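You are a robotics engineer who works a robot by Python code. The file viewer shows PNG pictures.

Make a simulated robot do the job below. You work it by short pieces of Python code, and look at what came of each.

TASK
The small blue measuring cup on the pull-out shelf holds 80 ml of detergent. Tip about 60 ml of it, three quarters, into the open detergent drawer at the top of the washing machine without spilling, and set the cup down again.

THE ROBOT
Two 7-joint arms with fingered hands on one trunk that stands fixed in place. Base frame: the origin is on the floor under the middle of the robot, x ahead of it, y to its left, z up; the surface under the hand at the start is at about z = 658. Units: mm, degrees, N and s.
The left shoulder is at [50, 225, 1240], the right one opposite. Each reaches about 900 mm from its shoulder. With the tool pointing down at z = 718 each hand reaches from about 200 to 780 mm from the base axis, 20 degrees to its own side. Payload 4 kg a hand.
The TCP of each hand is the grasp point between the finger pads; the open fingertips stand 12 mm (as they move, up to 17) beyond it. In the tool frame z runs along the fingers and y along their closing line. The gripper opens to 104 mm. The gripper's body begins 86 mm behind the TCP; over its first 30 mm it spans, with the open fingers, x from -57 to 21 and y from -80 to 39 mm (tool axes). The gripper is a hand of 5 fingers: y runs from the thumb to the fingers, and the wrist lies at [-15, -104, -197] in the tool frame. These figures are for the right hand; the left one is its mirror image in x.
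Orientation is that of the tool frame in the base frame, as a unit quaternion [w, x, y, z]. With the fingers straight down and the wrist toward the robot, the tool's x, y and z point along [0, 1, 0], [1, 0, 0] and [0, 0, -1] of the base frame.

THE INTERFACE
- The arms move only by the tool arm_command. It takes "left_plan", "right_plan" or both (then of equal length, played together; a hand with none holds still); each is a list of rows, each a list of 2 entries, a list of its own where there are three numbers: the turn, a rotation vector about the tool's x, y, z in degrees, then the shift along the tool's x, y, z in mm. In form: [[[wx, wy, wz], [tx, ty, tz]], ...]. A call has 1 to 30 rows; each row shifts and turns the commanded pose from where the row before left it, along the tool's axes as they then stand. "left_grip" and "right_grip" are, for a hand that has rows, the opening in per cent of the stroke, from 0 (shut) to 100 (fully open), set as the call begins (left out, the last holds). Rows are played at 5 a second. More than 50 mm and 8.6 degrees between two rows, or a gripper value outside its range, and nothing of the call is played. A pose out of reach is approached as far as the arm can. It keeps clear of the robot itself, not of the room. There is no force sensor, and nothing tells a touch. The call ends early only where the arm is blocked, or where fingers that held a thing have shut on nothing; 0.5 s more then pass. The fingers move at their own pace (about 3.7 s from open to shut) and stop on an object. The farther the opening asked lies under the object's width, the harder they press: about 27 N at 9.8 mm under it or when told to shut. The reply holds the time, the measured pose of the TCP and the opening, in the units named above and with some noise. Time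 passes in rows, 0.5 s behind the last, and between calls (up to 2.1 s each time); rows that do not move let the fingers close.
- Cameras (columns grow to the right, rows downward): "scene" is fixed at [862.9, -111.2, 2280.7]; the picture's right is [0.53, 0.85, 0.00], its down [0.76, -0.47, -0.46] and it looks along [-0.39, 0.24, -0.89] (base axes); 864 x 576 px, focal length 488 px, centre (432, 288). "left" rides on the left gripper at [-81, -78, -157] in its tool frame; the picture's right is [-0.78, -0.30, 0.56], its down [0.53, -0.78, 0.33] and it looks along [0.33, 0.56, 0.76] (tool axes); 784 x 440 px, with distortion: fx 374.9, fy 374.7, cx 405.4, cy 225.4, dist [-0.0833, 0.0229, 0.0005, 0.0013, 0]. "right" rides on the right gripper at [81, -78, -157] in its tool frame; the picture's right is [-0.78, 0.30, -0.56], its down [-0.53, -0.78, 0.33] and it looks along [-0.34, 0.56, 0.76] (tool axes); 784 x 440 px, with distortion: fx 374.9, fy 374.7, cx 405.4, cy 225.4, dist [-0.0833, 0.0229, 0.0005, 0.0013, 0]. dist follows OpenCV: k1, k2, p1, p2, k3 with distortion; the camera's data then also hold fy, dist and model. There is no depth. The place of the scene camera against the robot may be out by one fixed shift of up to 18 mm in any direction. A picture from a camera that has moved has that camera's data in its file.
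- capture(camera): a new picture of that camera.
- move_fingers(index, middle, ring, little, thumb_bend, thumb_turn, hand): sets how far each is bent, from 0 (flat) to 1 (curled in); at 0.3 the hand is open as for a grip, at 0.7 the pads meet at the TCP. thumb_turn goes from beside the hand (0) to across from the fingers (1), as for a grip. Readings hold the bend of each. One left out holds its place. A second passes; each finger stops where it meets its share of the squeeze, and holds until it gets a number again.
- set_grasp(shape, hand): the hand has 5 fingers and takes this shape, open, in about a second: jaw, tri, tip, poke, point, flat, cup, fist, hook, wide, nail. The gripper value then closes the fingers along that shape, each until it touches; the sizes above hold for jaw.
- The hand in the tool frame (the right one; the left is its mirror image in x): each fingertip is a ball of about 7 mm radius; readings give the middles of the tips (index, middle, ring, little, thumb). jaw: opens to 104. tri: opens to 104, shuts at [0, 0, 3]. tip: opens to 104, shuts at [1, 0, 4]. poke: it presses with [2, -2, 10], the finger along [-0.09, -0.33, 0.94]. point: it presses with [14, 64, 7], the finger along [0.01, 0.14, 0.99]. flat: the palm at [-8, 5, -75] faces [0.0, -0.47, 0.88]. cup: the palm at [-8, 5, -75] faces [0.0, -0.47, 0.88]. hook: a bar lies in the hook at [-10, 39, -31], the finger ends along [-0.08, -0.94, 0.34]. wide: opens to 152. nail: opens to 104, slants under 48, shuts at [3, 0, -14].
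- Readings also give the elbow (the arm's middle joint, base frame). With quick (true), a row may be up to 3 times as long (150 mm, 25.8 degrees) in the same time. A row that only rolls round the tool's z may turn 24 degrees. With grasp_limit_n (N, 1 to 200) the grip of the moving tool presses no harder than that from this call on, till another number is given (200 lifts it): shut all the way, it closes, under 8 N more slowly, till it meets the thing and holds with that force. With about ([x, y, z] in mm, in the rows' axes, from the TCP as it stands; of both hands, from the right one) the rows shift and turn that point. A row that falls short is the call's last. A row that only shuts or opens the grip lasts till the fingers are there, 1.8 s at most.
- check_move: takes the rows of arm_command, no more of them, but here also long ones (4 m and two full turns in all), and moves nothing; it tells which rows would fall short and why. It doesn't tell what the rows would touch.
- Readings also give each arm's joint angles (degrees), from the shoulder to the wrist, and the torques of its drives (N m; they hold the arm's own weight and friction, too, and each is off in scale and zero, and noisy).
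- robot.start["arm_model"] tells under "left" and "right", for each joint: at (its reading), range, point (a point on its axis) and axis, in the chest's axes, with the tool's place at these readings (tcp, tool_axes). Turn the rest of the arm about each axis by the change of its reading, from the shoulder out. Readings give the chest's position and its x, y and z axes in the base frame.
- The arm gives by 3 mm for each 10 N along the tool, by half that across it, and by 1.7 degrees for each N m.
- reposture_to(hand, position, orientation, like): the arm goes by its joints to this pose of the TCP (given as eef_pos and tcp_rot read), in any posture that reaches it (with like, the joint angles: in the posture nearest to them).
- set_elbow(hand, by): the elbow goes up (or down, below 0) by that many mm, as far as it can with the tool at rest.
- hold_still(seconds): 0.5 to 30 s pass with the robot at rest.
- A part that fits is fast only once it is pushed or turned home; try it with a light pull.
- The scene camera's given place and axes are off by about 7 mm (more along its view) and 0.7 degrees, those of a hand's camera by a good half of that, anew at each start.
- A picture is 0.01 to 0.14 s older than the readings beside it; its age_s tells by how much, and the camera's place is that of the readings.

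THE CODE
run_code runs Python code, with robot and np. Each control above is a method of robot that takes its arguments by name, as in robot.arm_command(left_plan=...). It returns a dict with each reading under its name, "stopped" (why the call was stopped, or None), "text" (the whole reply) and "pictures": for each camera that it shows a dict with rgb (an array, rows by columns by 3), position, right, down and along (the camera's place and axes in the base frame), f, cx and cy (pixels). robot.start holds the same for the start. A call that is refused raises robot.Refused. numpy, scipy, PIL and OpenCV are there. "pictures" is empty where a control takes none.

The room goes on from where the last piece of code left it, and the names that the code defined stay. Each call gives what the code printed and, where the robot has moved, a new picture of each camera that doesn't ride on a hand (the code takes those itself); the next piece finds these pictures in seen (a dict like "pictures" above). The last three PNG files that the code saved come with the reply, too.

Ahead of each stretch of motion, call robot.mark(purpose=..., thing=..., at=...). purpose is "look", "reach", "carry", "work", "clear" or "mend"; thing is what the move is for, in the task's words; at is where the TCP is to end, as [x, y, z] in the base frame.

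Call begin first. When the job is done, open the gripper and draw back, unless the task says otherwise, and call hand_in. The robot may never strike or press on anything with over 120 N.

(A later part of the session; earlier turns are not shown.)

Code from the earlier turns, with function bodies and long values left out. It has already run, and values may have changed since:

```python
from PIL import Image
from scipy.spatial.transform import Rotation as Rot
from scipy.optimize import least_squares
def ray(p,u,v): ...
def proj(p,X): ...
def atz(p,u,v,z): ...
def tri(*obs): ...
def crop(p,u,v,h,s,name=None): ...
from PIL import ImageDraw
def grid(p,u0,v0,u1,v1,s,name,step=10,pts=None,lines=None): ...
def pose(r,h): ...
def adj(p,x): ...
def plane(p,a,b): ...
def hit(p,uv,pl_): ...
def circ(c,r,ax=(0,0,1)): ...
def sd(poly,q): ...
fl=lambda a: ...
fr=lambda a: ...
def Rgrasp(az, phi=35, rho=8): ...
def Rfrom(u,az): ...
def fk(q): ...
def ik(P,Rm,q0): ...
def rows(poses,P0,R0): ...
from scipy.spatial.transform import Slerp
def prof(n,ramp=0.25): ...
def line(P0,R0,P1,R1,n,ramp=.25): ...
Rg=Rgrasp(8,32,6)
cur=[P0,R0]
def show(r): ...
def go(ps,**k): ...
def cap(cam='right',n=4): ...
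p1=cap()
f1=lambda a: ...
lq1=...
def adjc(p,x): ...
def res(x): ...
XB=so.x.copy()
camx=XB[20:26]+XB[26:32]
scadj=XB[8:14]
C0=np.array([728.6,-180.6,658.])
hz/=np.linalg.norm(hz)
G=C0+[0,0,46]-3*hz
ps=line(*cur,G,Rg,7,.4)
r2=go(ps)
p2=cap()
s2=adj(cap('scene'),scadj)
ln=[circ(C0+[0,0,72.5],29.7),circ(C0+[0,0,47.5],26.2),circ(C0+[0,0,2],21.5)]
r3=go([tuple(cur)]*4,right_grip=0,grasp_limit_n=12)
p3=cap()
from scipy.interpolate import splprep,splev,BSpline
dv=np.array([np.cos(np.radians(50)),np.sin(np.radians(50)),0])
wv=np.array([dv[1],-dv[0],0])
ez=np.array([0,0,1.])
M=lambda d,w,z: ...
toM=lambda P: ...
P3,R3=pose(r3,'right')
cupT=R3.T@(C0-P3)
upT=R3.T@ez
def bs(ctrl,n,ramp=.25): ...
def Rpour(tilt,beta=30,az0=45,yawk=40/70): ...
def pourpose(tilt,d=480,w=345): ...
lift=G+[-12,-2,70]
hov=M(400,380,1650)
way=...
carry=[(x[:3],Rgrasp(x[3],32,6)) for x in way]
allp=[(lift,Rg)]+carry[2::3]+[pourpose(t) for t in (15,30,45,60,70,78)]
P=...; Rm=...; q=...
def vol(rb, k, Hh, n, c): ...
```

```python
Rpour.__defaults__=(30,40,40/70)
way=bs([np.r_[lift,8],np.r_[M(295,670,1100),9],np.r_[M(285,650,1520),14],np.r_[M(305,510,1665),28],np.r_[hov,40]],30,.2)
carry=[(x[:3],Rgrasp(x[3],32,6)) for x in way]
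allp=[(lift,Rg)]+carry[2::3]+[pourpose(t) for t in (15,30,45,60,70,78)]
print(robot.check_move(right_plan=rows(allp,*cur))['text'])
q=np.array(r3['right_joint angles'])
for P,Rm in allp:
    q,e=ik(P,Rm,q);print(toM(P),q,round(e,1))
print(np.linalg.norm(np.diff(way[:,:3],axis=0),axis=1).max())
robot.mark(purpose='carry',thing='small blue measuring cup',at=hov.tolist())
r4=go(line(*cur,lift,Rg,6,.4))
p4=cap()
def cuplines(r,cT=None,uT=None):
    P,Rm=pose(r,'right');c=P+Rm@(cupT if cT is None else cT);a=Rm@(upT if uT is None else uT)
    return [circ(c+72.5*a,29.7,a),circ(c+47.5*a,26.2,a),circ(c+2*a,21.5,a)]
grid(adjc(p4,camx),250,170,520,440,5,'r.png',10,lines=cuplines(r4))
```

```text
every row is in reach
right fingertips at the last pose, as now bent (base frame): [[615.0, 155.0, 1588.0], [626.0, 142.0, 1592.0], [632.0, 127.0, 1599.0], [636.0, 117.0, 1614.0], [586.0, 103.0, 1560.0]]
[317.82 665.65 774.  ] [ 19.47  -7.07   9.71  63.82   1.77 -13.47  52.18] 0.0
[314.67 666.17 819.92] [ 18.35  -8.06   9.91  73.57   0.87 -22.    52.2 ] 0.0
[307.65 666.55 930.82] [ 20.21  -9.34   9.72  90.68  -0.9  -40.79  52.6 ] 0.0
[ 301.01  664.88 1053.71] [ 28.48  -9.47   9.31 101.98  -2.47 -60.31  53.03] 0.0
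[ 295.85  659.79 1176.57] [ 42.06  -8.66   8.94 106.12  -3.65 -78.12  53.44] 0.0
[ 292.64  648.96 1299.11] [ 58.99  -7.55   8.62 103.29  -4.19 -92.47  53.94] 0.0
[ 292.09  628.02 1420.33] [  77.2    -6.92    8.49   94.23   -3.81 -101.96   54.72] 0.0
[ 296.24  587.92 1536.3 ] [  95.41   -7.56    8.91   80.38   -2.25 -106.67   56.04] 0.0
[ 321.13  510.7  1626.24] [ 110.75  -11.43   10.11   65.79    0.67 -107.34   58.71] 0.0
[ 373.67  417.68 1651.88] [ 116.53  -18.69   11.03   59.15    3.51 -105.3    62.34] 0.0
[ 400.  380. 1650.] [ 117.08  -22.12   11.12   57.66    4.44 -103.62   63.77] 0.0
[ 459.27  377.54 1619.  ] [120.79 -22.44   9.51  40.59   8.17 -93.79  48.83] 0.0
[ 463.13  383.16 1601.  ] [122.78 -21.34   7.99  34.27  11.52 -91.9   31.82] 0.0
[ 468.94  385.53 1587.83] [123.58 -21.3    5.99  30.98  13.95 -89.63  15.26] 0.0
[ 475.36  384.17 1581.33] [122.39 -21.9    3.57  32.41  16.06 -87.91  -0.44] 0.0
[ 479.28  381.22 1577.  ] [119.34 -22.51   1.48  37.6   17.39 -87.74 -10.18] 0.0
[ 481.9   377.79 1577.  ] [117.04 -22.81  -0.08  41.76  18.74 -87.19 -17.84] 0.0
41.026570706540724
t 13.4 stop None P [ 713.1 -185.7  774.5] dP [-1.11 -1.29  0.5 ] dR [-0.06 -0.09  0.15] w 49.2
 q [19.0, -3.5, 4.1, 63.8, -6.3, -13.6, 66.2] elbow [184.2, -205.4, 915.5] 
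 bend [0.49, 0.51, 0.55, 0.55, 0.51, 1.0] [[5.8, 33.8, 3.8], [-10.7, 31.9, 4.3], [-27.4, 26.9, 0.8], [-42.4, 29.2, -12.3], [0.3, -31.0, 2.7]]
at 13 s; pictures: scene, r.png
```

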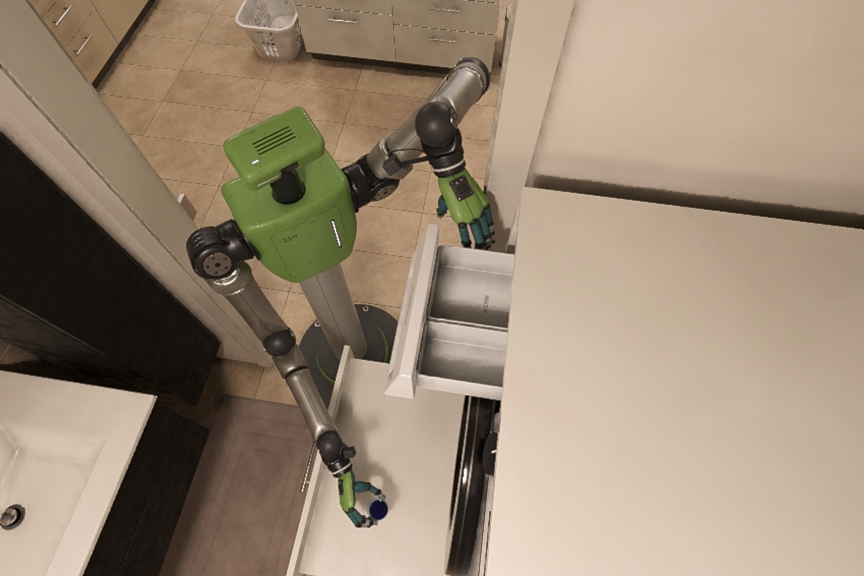

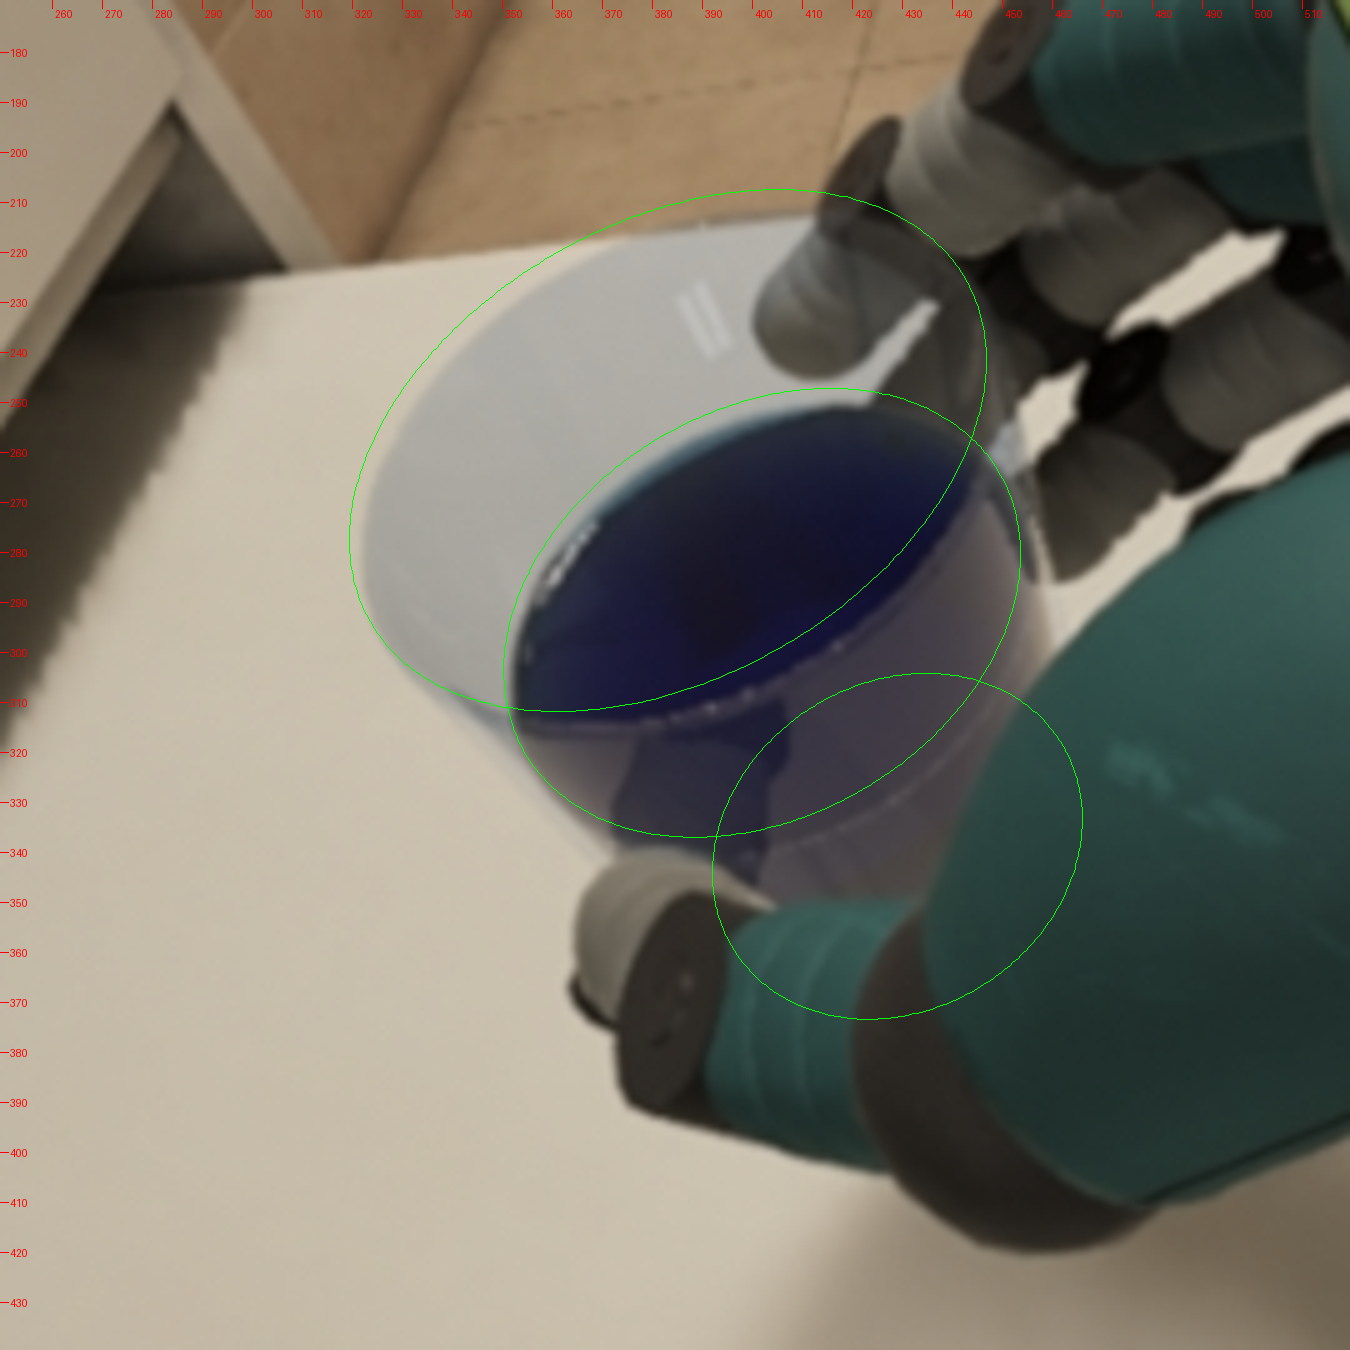

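```python
r5=go(carry)
p5=cap()
def box(d0,d1,w0,w1,z):
    c=[M(d0,w0,z),M(d1,w0,z),M(d1,w1,z),M(d0,w1,z),M(d0,w0,z)]
    return np.concatenate([np.linspace(c[i],c[i+1],20) for i in range(4)])
dl=[box(422,550,257,398,1517),box(422,550,402,496,1517),box(397,415,238,512,1557)]
grid(adjc(p5,camx),0,0,784,440,2,'r.png',50,lines=dl)
s5=adj(cap('scene'),scadj)
grid(s5,260,130,560,430,4,'s.png',20,lines=dl+cuplines(r5))
```

```text
t 19.6 stop None P [ 549.3   62.2 1651.8] dP [1.09 0.04 1.8 ] dR [ 0.01 -0.02 -0.14] w 49.2
 q [122.5, 1.3, -35.5, 57.1, 54.0, -90.9, 86.1] elbow [336.8, -222.5, 1442.9] 
 bend [0.49, 0.51, 0.55, 0.55, 0.51, 1.0] [[5.8, 33.8, 3.8], [-10.7, 31.9, 4.3], [-27.4, 26.9, 0.8], [-42.4, 29.2, -12.3], [0.3, -31.0, 2.7]]
at 20 s; pictures: scene, r.png, s.png
```

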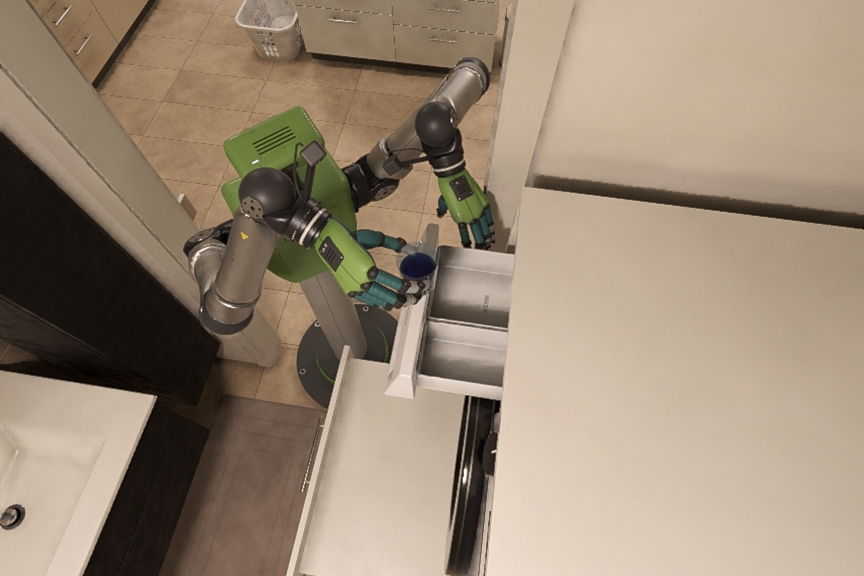

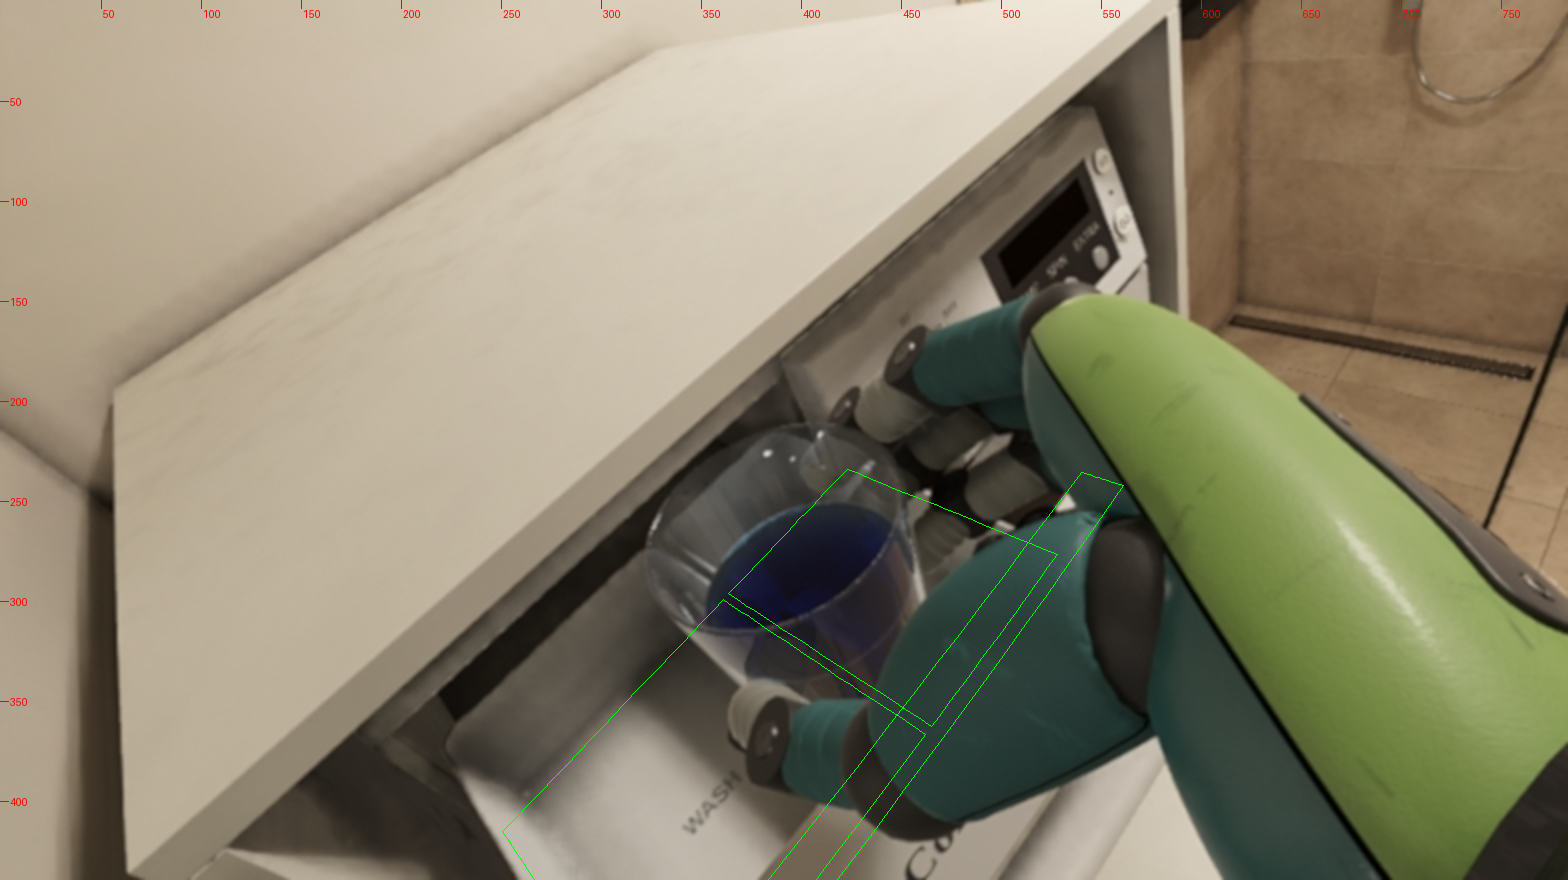

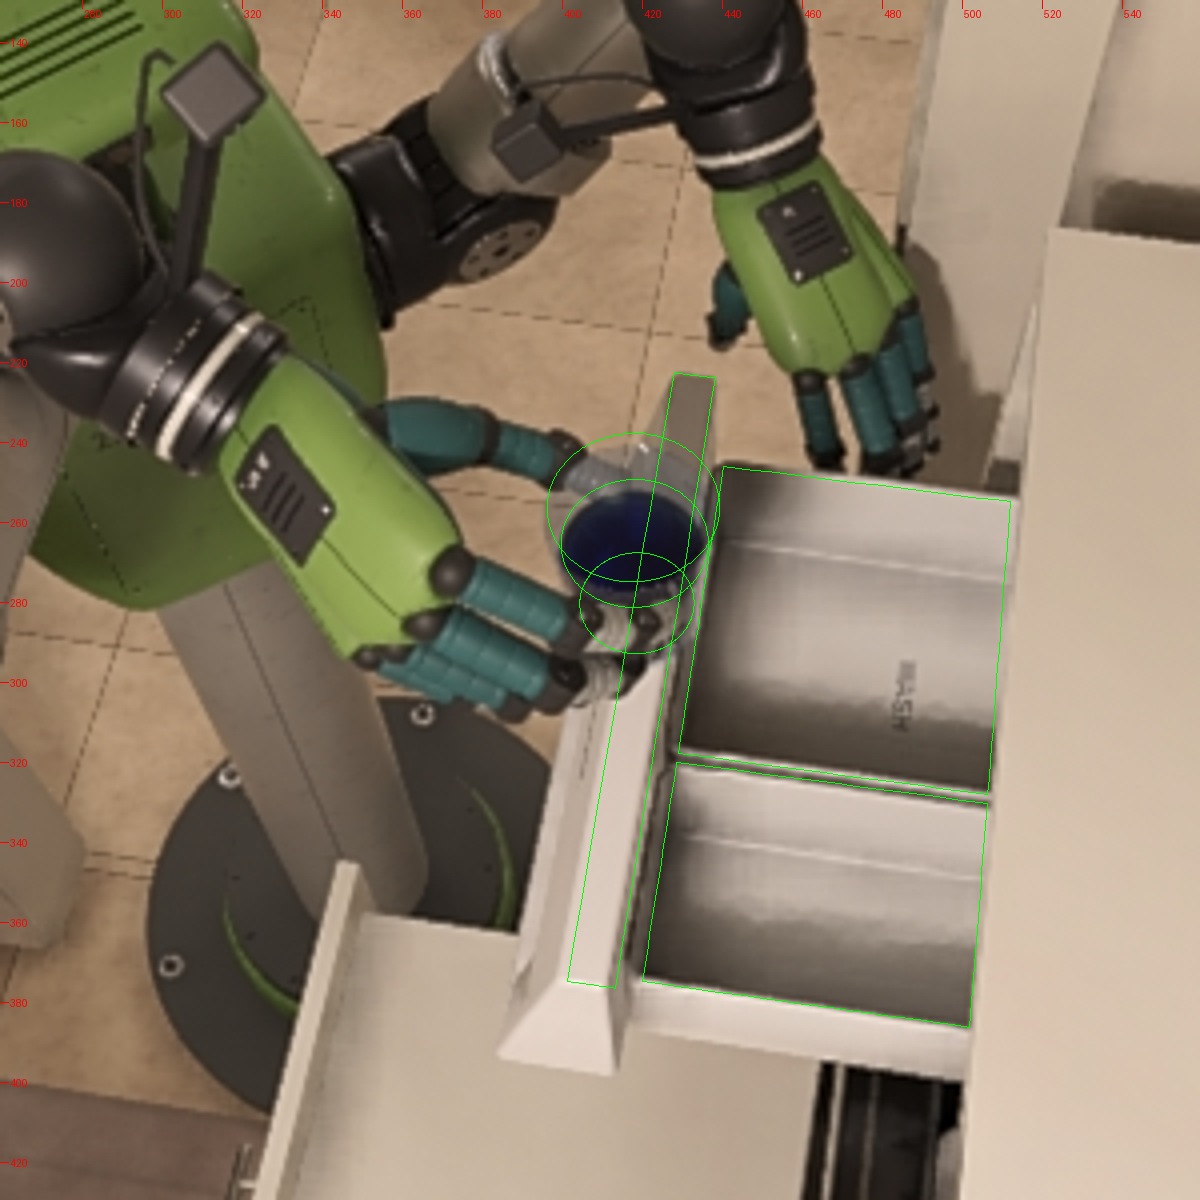

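```python
q5=adjc(p5,camx)
X,e=tri((q5,63,436),(s5,522,186.3));print('top corner',toM(X),e)
X,e=tri((q5,356,401),(s5,485,303.5));print('WASH',toM(X),e)
print('panel back edge',toM(hit(q5,(379,439),plane(s5,(438.3,223.7),(411,375.5)))))
P5,R5=pose(r5,'right')
for n,a,b in [('thumb dip',(384,368),(399,240)),('thumb mcp',(436,385),(380,239)),('idx pip',(452,176),(407,283)),('idx dip',(422,203),(420,285))]:
    X,e=tri((q5,*a),(s5,*b));print(n,R5.T@(X-P5),e)
# hand as balls (tool frame)
balls=[((0,-31,3),10),((0,-42,-15),12),((0,-48,-45),15),((0,-42,-70),21),((0,-35,-95),22),((-10,-45,-125),35),
 ((6,34,4),9),((6,48,-5),10),((6,56,-25),11),((8,30,-65),14),((-11,32,4),9),((-11,50,0),10),((-11,62,-22),11),((-28,48,-3),10),((-28,58,-25),11),((-43,29,-12),9),((-45,50,-35),11),((-45,20,-70),14),((-42,-20,-105),16)]
def clear(P,Rm):
    pts_=[(P+Rm@np.array(b),r) for b,r in balls]
    c=P+Rm@cupT;a=Rm@upT
    pts_+=[(x,0) for x in np.r_[circ(c+72.5*a,30,a)[::10],circ(c,23,a)[::10]]]
    out=[]
    for lo,hi in [((385,235,1440),(416,515,1560)),((545,150,1560),(1200,900,1600)),((416,396,1460),(600,404,1520))]:
        out.append(min(np.linalg.norm(np.maximum(0,np.maximum(np.array(lo)-toM(x),toM(x)-hi)))-r for x,r in pts_))
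    return np.array(out)
for t in (0,10,20,30,36,42,50,60,70,75):
    P,Rm=pourpose(t,490,340);print(t,toM(P),'lip',toM(P+Rm@Rpour(t)[1]),clear(P,Rm),'axis',toM(Rm@upT),np.linalg.norm(P+Rm@[88,-89,-172]-[333,135,1615]).round())
```

```text
top corner [ 544.77  192.87 1630.14] [2.3, 2.3]
WASH [ 515.77  327.7  1457.58] [2.1, 2.1]
panel back edge [ 414.31  320.76 1563.17]
thumb dip [  8.44 -41.85 -19.83] [2.8, 2.8]
thumb mcp [  0.76 -45.47 -44.95] [3.7, 3.7]
idx pip [ 15.92  44.3  -34.44] [0.9, 0.9]
idx dip [ 13.2   41.54 -10.75] [2.1, 2.1]
0 [ 468.36  364.67 1640.  ] lip [ 490.   340.  1666.6] [47.2  51.03 75.33] axis [0. 0. 1.] 227.0
10 [ 468.6   370.11 1626.  ] lip [ 490.   340.  1646.5] [35.84 53.43 61.24] axis [ 0.1  -0.14  0.98] 219.0
20 [ 470.27  374.72 1612.  ] lip [ 490.    340.   1625.78] [28.61 43.87 45.32] axis [ 0.16 -0.3   0.94] 204.0
30 [ 473.13  378.16 1601.  ] lip [ 490.    340.   1607.63] [27.83 34.58 31.95] axis [ 0.19 -0.46  0.87] 187.0
36 [ 475.29  379.54 1594.4 ] lip [ 490.    340.   1596.64] [26.58 28.68 24.24] axis [ 0.2  -0.55  0.81] 175.0
42 [ 477.68  380.35 1589.13] lip [ 490.    340.   1586.95] [22.23 22.81 18.39] axis [ 0.18 -0.64  0.74] 162.0
50 [ 481.08  380.5  1585.67] lip [ 490.    340.   1577.63] [20.17 16.75 16.34] axis [ 0.15 -0.75  0.64] 145.0
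60 [ 485.36  379.17 1581.33] lip [ 490.    340.   1566.22] [19.02  9.51 15.9 ] axis [ 0.09 -0.86  0.5 ] 121.0
70 [ 489.28  376.22 1577.  ] lip [ 490.    340.   1555.27] [19.39  3.43 17.76] axis [ 0.   -0.94  0.34] 98.0
75 [ 490.99  374.18 1577.  ] lip [ 490.   340.  1552.2] [19.7   1.52 21.1 ] axis [-0.05 -0.96  0.26] 88.0
at 20 s; pictures: none, as the robot has not moved
```

```python
def clear(P,Rm):
    pts_=[(P+Rm@np.array(b),r) for b,r in balls]
    c=P+Rm@cupT;a=Rm@upT
    pts_+=[(x,0) for x in np.r_[circ(c+72.5*a,30,a)[::10],circ(c,23,a)[::10]]]
    out=[]
    for lo,hi in [((388,235,1440),(416,515,1562)),((545,190,1560),(1200,900,1632)),((416,396,1460),(600,404,1520))]:
        out.append(min(np.linalg.norm(np.maximum(0,np.maximum(np.array(lo)-toM(x),toM(x)-hi)))-r for x,r in pts_))
    return np.array(out)
def pourpose(tilt,beta=35,az0=42,yk=44/70):
    Rm,lipT=Rpour(tilt,beta,az0,yk)
    d=np.interp(tilt,[0,40,70],[480,484,474]);P=M(d,347,0)-Rm@lipT
    P[2]=np.interp(tilt,[0,20,40,70,90],[1640,1614,1592,1580,1580]);return P,Rm
for t in (0,10,20,30,36,42,50,60,70,75):
    P,Rm=pourpose(t);print(t,toM(P),'lip',toM(P+Rm@Rpour(t,35,42)[1]),clear(P,Rm),'axis',toM(Rm@upT),np.linalg.norm(P+Rm@[88,-89,-172]-[333,135,1615]).round())
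Pe,Re=pourpose(36)
s=np.clip(prof(12,.35),0,1);sl=Slerp([0,1],Rot.from_matrix([cur[1],Re]))
mid=M(455,383,1645)
inp=[((1-k)**2*cur[0]+2*k*(1-k)*mid+k*k*Pe,sl(k).as_matrix()) for k in s]
print(np.min([clear(*p) for p in inp],0))
print(robot.check_move(right_plan=rows(inp+[pourpose(t) for t in range(40,78,4)],*cur))['text'])
q=np.array(r5['right_joint angles'])
for t in (20,36,50,60,70,75):
    q,e=ik(*pourpose(t),q);print(q,round(e,1))
```

```text
0 [ 457.28  370.74 1640.  ] lip [ 480.   347.  1666.6] [38.75 60.22 74.73] axis [-0.  0.  1.] 233.0
10 [ 458.55  376.38 1627.  ] lip [ 481.    347.   1647.49] [27.83 52.54 61.  ] axis [ 0.1  -0.14  0.98] 228.0
20 [ 461.39  381.25 1614.  ] lip [ 482.    347.   1627.76] [20.31 43.15 45.45] axis [ 0.17 -0.29  0.94] 217.0
30 [ 465.53  384.93 1603.  ] lip [ 483.    347.   1609.61] [19.69 34.17 31.9 ] axis [ 0.2  -0.46  0.87] 202.0
36 [ 468.5   386.43 1596.4 ] lip [ 483.6   347.   1598.61] [22.05 28.77 24.53] axis [ 0.2  -0.55  0.81] 190.0
42 [ 470.86  387.33 1591.2 ] lip [ 483.33  347.   1588.98] [20.12 24.39 19.83] axis [ 0.19 -0.64  0.74] 178.0
50 [ 471.92  387.57 1588.  ] lip [ 480.67  347.   1579.93] [16.43 19.93 18.66] axis [ 0.15 -0.75  0.64] 161.0
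60 [ 473.27  386.26 1584.  ] lip [ 477.33  347.   1568.85] [12.25 14.67 20.25] axis [ 0.08 -0.86  0.5 ] 137.0
70 [ 474.2   383.24 1580.  ] lip [ 474.    347.   1558.22] [ 8.56 12.02 23.54] axis [-0.02 -0.94  0.34] 113.0
75 [ 476.04  381.14 1580.  ] lip [ 474.    347.   1555.15] [ 9.47 10.19 26.76] axis [-0.07 -0.96  0.26] 104.0
[20.27 28.77 24.53]
right hand would fall short: row 14 (row 14: the arm is stretched; short by 1.0 mm and 5.0 degrees; another posture of the arm reaches the last pose)
right fingertips at the last pose, as now bent (base frame): [[614.0, 150.0, 1588.0], [625.0, 137.0, 1592.0], [632.0, 123.0, 1599.0], [638.0, 113.0, 1614.0], [584.0, 96.0, 1565.0]]
[127.59  -8.55 -35.77  31.17  58.65 -83.8   51.37] 0.0
[134.5  -14.65 -34.69  11.45  60.91 -80.56  23.88] 0.2
[136.2  -16.75 -34.54   6.82  61.49 -79.06   5.92] 3.7
[136.27 -17.43 -34.63   6.82  61.68 -78.24  -5.29] 1.4
[129.67 -13.52 -36.55  23.07  60.73 -80.31  -8.92] 0.0
[128.03 -12.65 -37.03  27.28  60.69 -79.93 -12.45] 0.0
at 20 s; pictures: scene
```

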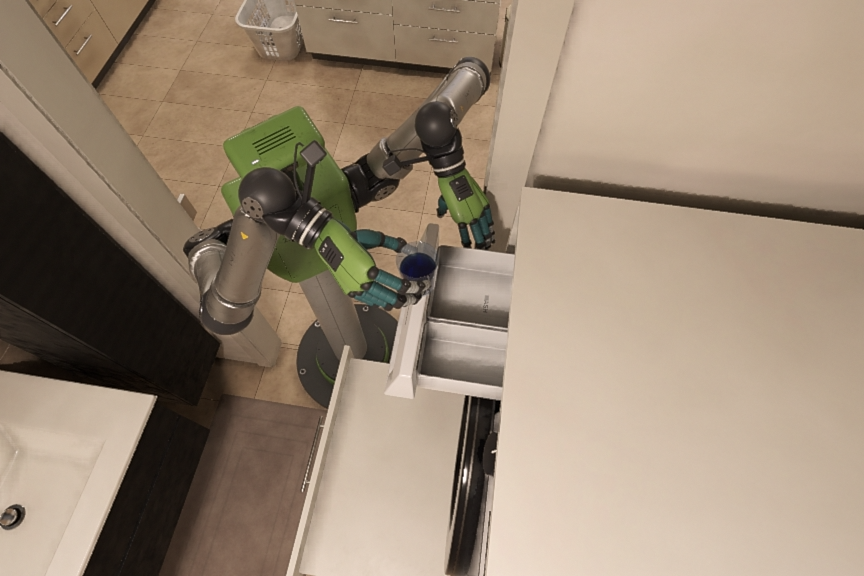

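```python
def pp(t,beta,az,d,z,w=345):
    Rm,lipT=Rpour(t,beta,az,40/70);P=M(d,w,0)-Rm@lipT;P[2]=z;return P,Rm
def wd(P,Rm): return np.linalg.norm(P+Rm@[-15,-104,-197]-[50,-225,1240])
for beta in (25,30,35):
  for az in (35,42,50):
    o=[]
    for t in (42,56,71):
        best=None
        for z in range(1572,1612,3):
            c=[(clear(*pp(t,beta,az,d,z)).min(),d) for d in range(464,494,4)]
            if max(c)[0]>=15: d=max(c)[1];best=(z,d,round(wd(*pp(t,beta,az,d,z))));break
        o.append(best)
    P,Rm=pp(71,beta,az,d,z)
    print(beta,az,o,np.linalg.norm(P+Rm@[88,-89,-172]-[333,135,1615]).round())
```

```text
25 35 [(1587, 492, 657), (1584, 488, 655), (1590, 480, 648)] 94.0
25 42 [(1587, 488, 662), (1590, 480, 661), (1596, 472, 653)] 111.0
25 50 [(1587, 480, 668), (1593, 472, 669), (1593, 468, 658)] 130.0
30 35 [(1587, 492, 667), (1584, 488, 668), (1590, 480, 663)] 98.0
30 42 [(1587, 492, 674), (1590, 480, 673), (1593, 472, 664)] 108.0
30 50 [(1587, 480, 677), (1593, 472, 679), (1593, 468, 669)] 125.0
35 35 [(1587, 492, 677), (1584, 488, 682), (1590, 476, 676)] 105.0
35 42 [(1587, 492, 683), (1590, 480, 686), (1590, 472, 676)] 110.0
35 50 [(1587, 484, 688), (1590, 472, 689), (1590, 468, 680)] 122.0
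at 20 s; pictures: none, as the robot has not moved
```

```python
def pourpose(t):
    d=np.interp(t,[0,42,72],[478,480,473]);z=np.interp(t,[0,20,40,60],[1640,1615,1596,1593])
    return pp(t,25,41,d,z)
for t in (20,36,42,50,60,70,74):
    P,Rm=pourpose(t);print(t,toM(P),'lip',toM(P+Rm@Rpour(t,25,41)[1]),clear(P,Rm),round(wd(P,Rm)))
Pe,Re=pourpose(36)
s=np.clip(prof(12,.35),0,1);sl=Slerp([0,1],Rot.from_matrix([cur[1],Re]))
inp=[((1-k)**2*cur[0]+2*k*(1-k)*mid+k*k*Pe,sl(k).as_matrix()) for k in s]
print(np.min([clear(*p) for p in inp],0))
c=robot.check_move(right_plan=rows(inp+[pourpose(t) for t in range(40,78,4)],*cur))['text'];print(c)
if c.startswith('every'):
    robot.mark(purpose='work',thing='detergent drawer',at=pourpose(70)[0].tolist())
    r6=go(inp)
    p6=cap();s6=adj(cap('scene'),scadj)
    grid(adjc(p6,camx),150,100,600,440,3,'r.png',20,lines=dl)
    grid(s6,330,160,560,400,5,'s.png',20)
```

```text
20 [ 462.73  381.42 1615.  ] lip [ 478.95  345.   1628.8 ] [23.13 43.89 46.87] 654
36 [ 468.96  385.73 1599.8 ] lip [ 479.71  345.   1602.08] [24.39 31.06 28.06] 661
42 [ 471.7   386.31 1595.7 ] lip [ 480.    345.   1593.57] [20.23 26.59 24.46] 662
50 [ 473.21  386.14 1594.5 ] lip [ 478.13  345.   1586.52] [17.95 23.45 25.25] 662
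60 [ 474.99  384.41 1593.  ] lip [ 475.8   345.   1577.95] [15.61 20.06 28.39] 658
70 [ 476.25  381.1  1593.  ] lip [ 473.47  345.   1571.34] [14.95 17.59 34.45] 651
74 [ 476.99  379.38 1593.  ] lip [ 473.    345.   1568.87] [15.07 16.76 37.01] 648
[23.46 31.06 28.06]
every row is in reach
right fingertips at the last pose, as now bent (base frame): [[611.0, 151.0, 1606.0], [622.0, 139.0, 1610.0], [629.0, 123.0, 1615.0], [634.0, 112.0, 1630.0], [585.0, 101.0, 1574.0]]
t 22.3 stop None P [ 596.3  110.5 1600.7] dP [-0.63 -0.8   0.9 ] dR [ 0.13 -0.29 -0.01] w 47.6
 q [131.4, -2.6, -63.3, 35.6, 84.0, -72.5, 38.4] elbow [304.4, -191.0, 1478.0] 
 bend [0.49, 0.51, 0.55, 0.56, 0.53, 1.0] [[5.8, 33.8, 3.8], [-10.7, 31.9, 4.3], [-27.4, 26.9, 0.8], [-41.3, 27.8, -11.4], [0.3, -31.0, 2.7]]
at 22 s; pictures: scene, r.png, s.png
```

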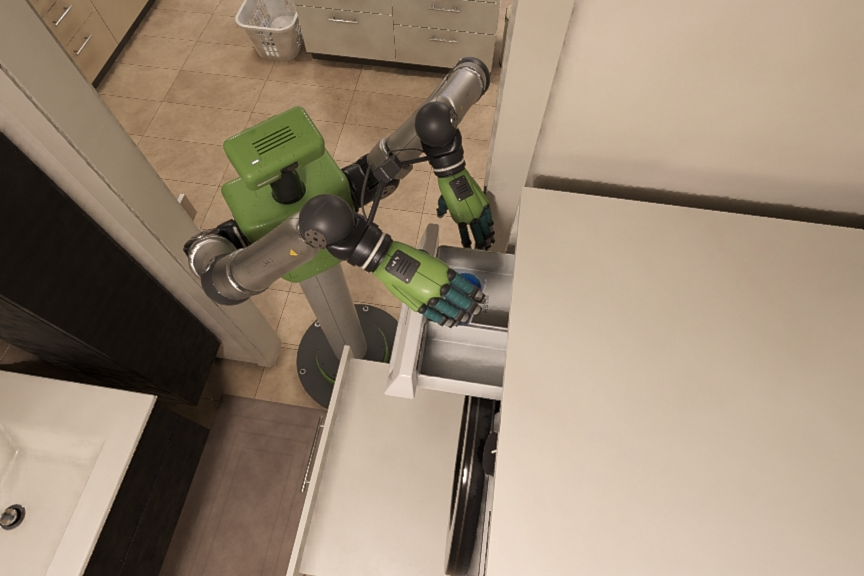

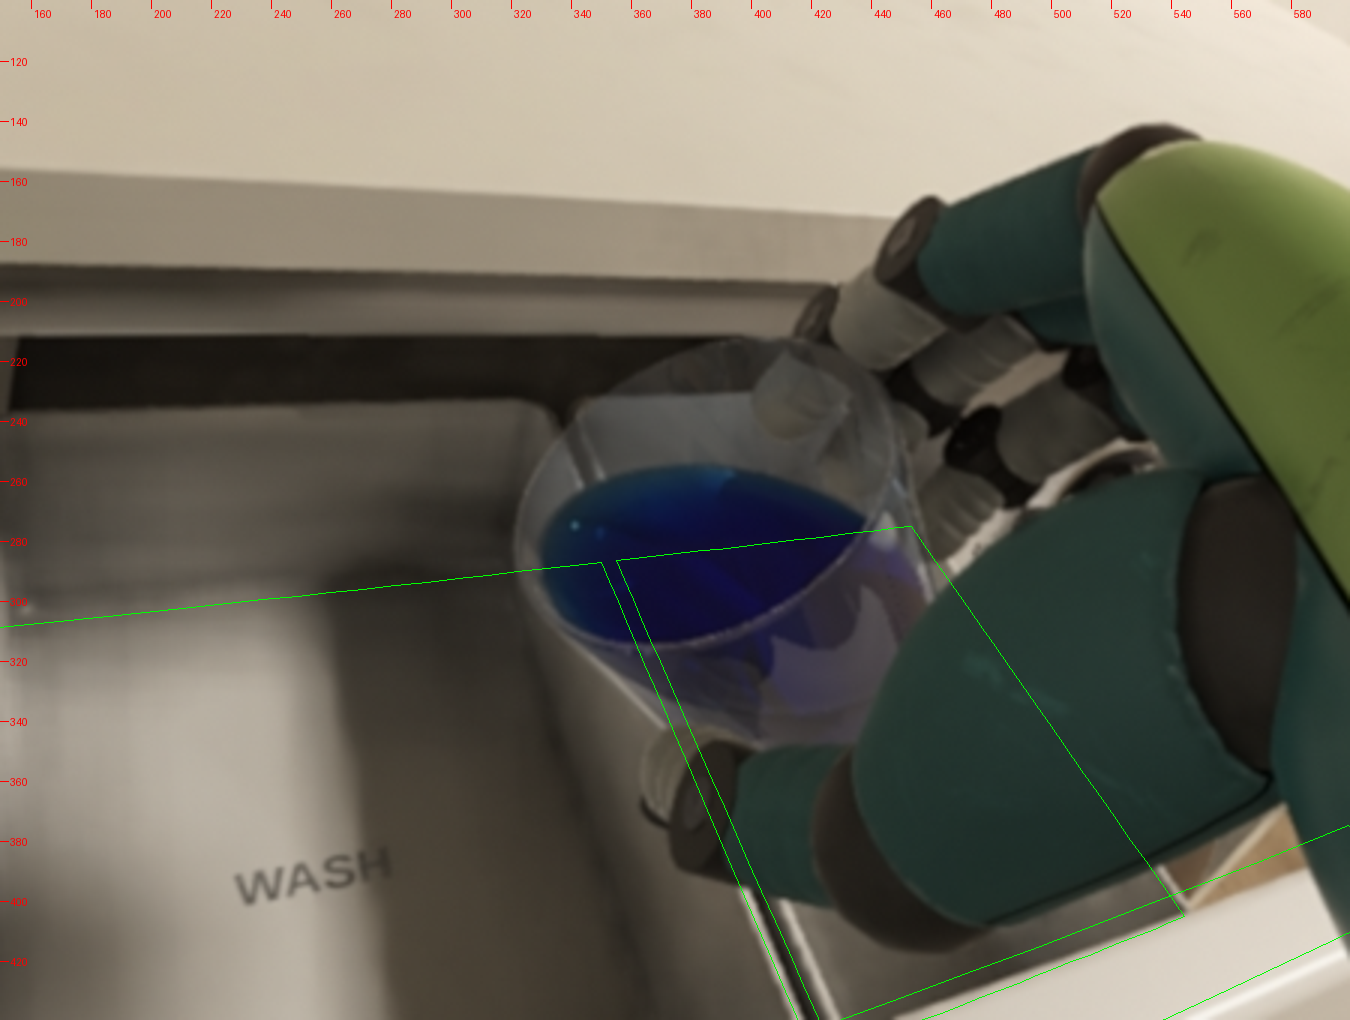

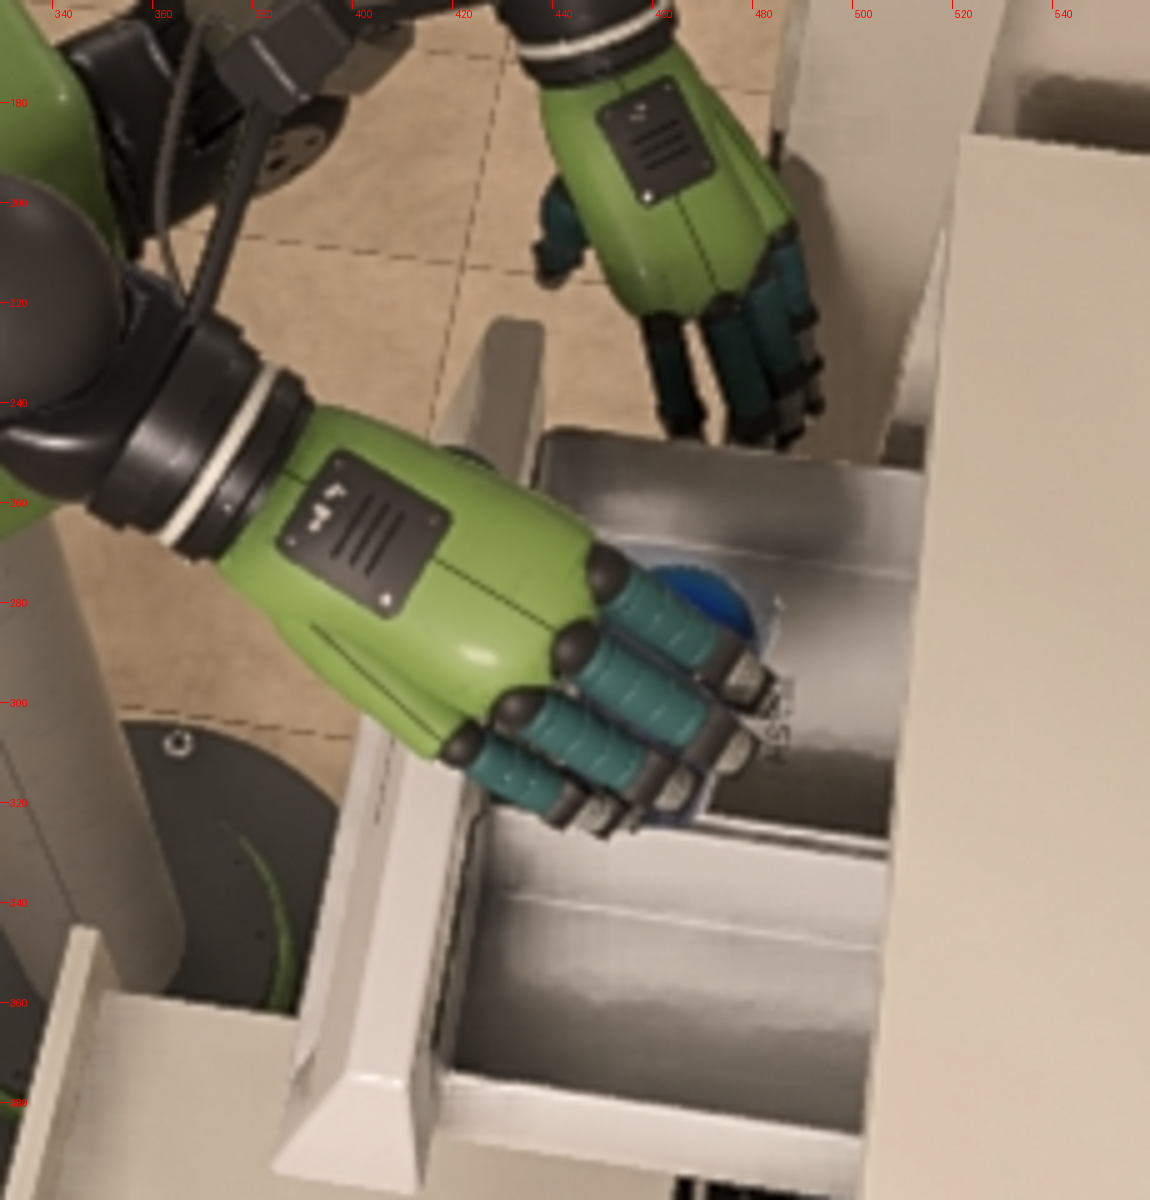

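```python
from scipy.ndimage import map_coordinates,gaussian_filter1d
def edges(p,poly,rng=4,step=6,minc=3,keep=None):
    im=p['rgb'].astype(float);out=[];c=poly.mean(0)
    for i in range(1,len(poly)-1,step):
        q=poly[i]
        if keep is not None and not keep(q):continue
        t=poly[i+1]-poly[i-1]
        if np.linalg.norm(t)<1e-6: continue
        n=np.array([t[1],-t[0]])/np.linalg.norm(t)
        if n@(q-c)<0:n=-n
        s=np.arange(-rng,rng+.01,.1);X=q+np.outer(s,n)
        v=np.stack([map_coordinates(im[...,k],[X[:,1],X[:,0]],order=1) for k in range(3)],1)
        g=np.linalg.norm(gaussian_filter1d(v,6,axis=0,order=1,mode='nearest'),axis=1)*10;j=np.argmax(g)
        if g[j]>minc and 5<j<len(s)-5:out.append(X[j])
    return np.array(out)
q1=adjc(p1,camx);q2=adjc(p2,camx)
E1r=edges(q1,proj(q1,ln[0]),3,keep=lambda q:(q[0]-325)*.62+(q[1]-312)*.78<0)
E1l=edges(q1,proj(q1,ln[1]),3,keep=lambda q:(q[0]-335)*.62+(q[1]-323)*.78<0)
E1b=edges(q1,proj(q1,ln[2]),3,keep=lambda q:(q[0]-366)*.62+(q[1]-362)*.78>3 and not(364<q[0]<375))
E2r=edges(q2,proj(q2,ln[0]),4,keep=lambda q:q[0]<425 and q[1]<295 and (q[0]-387)*.45+(q[1]-262)*.89<10)
E2l=edges(q2,proj(q2,ln[1]),4,keep=lambda q:(q[0]-400)*.45+(q[1]-283)*.89<0)
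f2=lambda a:np.array(a)/5+(250,170)-.5
near2=f2([(580,730),(680,719),(780,683),(880,614),(950,535)])
near1=f1([(350,795),(530,750),(735,590)])
def res(x):
    cx,cy,z0,H,rb,rt,hl,rl=x[:8];a=adjc(p1,camx+x[8:14]);b=adjc(p2,camx+x[8:14]+x[14:20])
    rim=circ((cx,cy,z0+H),rt);bot=circ((cx,cy,z0+2),rb);lq=circ((cx,cy,z0+hl),rl)
    o=np.r_[sd(proj(a,rim),E1r),sd(proj(a,lq),E1l),sd(proj(a,bot),E1b),sd(proj(b,rim),E2r),sd(proj(b,lq),E2l),sd(proj(b,rim),near2),sd(proj(a,rim),near1),sd(proj(a,lq),lq1[5:11])]/.4
    V=np.pi*(hl-2)/3*(rb*rb+rb*rl+rl*rl)/1000
    return np.r_[o,x[8:11]/3,x[11:14]/.3,x[14:17]/1,x[17:20]/.1,(z0-658)/3,(V-80)/2]
so=least_squares(res,np.r_[XB[:8],np.zeros(12)],loss='soft_l1');print(so.x,np.std(so.fun)*.4,so.fun[-30:])
ims=[]
for q,Es,bx in((q1,(E1r,E1l,E1b),(270,260,405,395,6)),(q2,(E2r,E2l,near2),(310,200,472,362,5))):
    im=grid(q,*bx,None);d=ImageDraw.Draw(im)
    for E in Es:
        for u,v in E:
            x,y=(u-bx[0]+.5)*bx[4],(v-bx[1]+.5)*bx[4];d.ellipse([x-1,y-1,x+1,y+1],fill='red')
    ims.append(np.array(im))
Image.fromarray(np.hstack(ims)).save('a.png')
def bright(p,g=.6):
    q=dict(p);q['rgb']=(255*(p['rgb']/255.)**g).astype(np.uint8);return q
grid(bright(p6),310,200,472,362,8,'r.png')
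```

```text
[ 729.32 -180.93  658.52   71.13   21.87   30.07   46.39   26.35    0.16
    0.36    0.32    0.17   -0.05   -0.04   -0.1    -0.59   -0.5     0.04
   -0.     -0.01] 0.5981738851519453 [ 1.3   0.44 -0.13  0.51  1.   -0.43 -1.86  0.02  1.38  1.7   0.51 -0.58
  0.01 -0.27 -1.16 -0.98  0.05  0.12  0.11  0.58 -0.16 -0.14 -0.1  -0.59
 -0.5   0.4  -0.01 -0.15  0.17  0.64]
at 22 s; pictures: a.png, r.png
```

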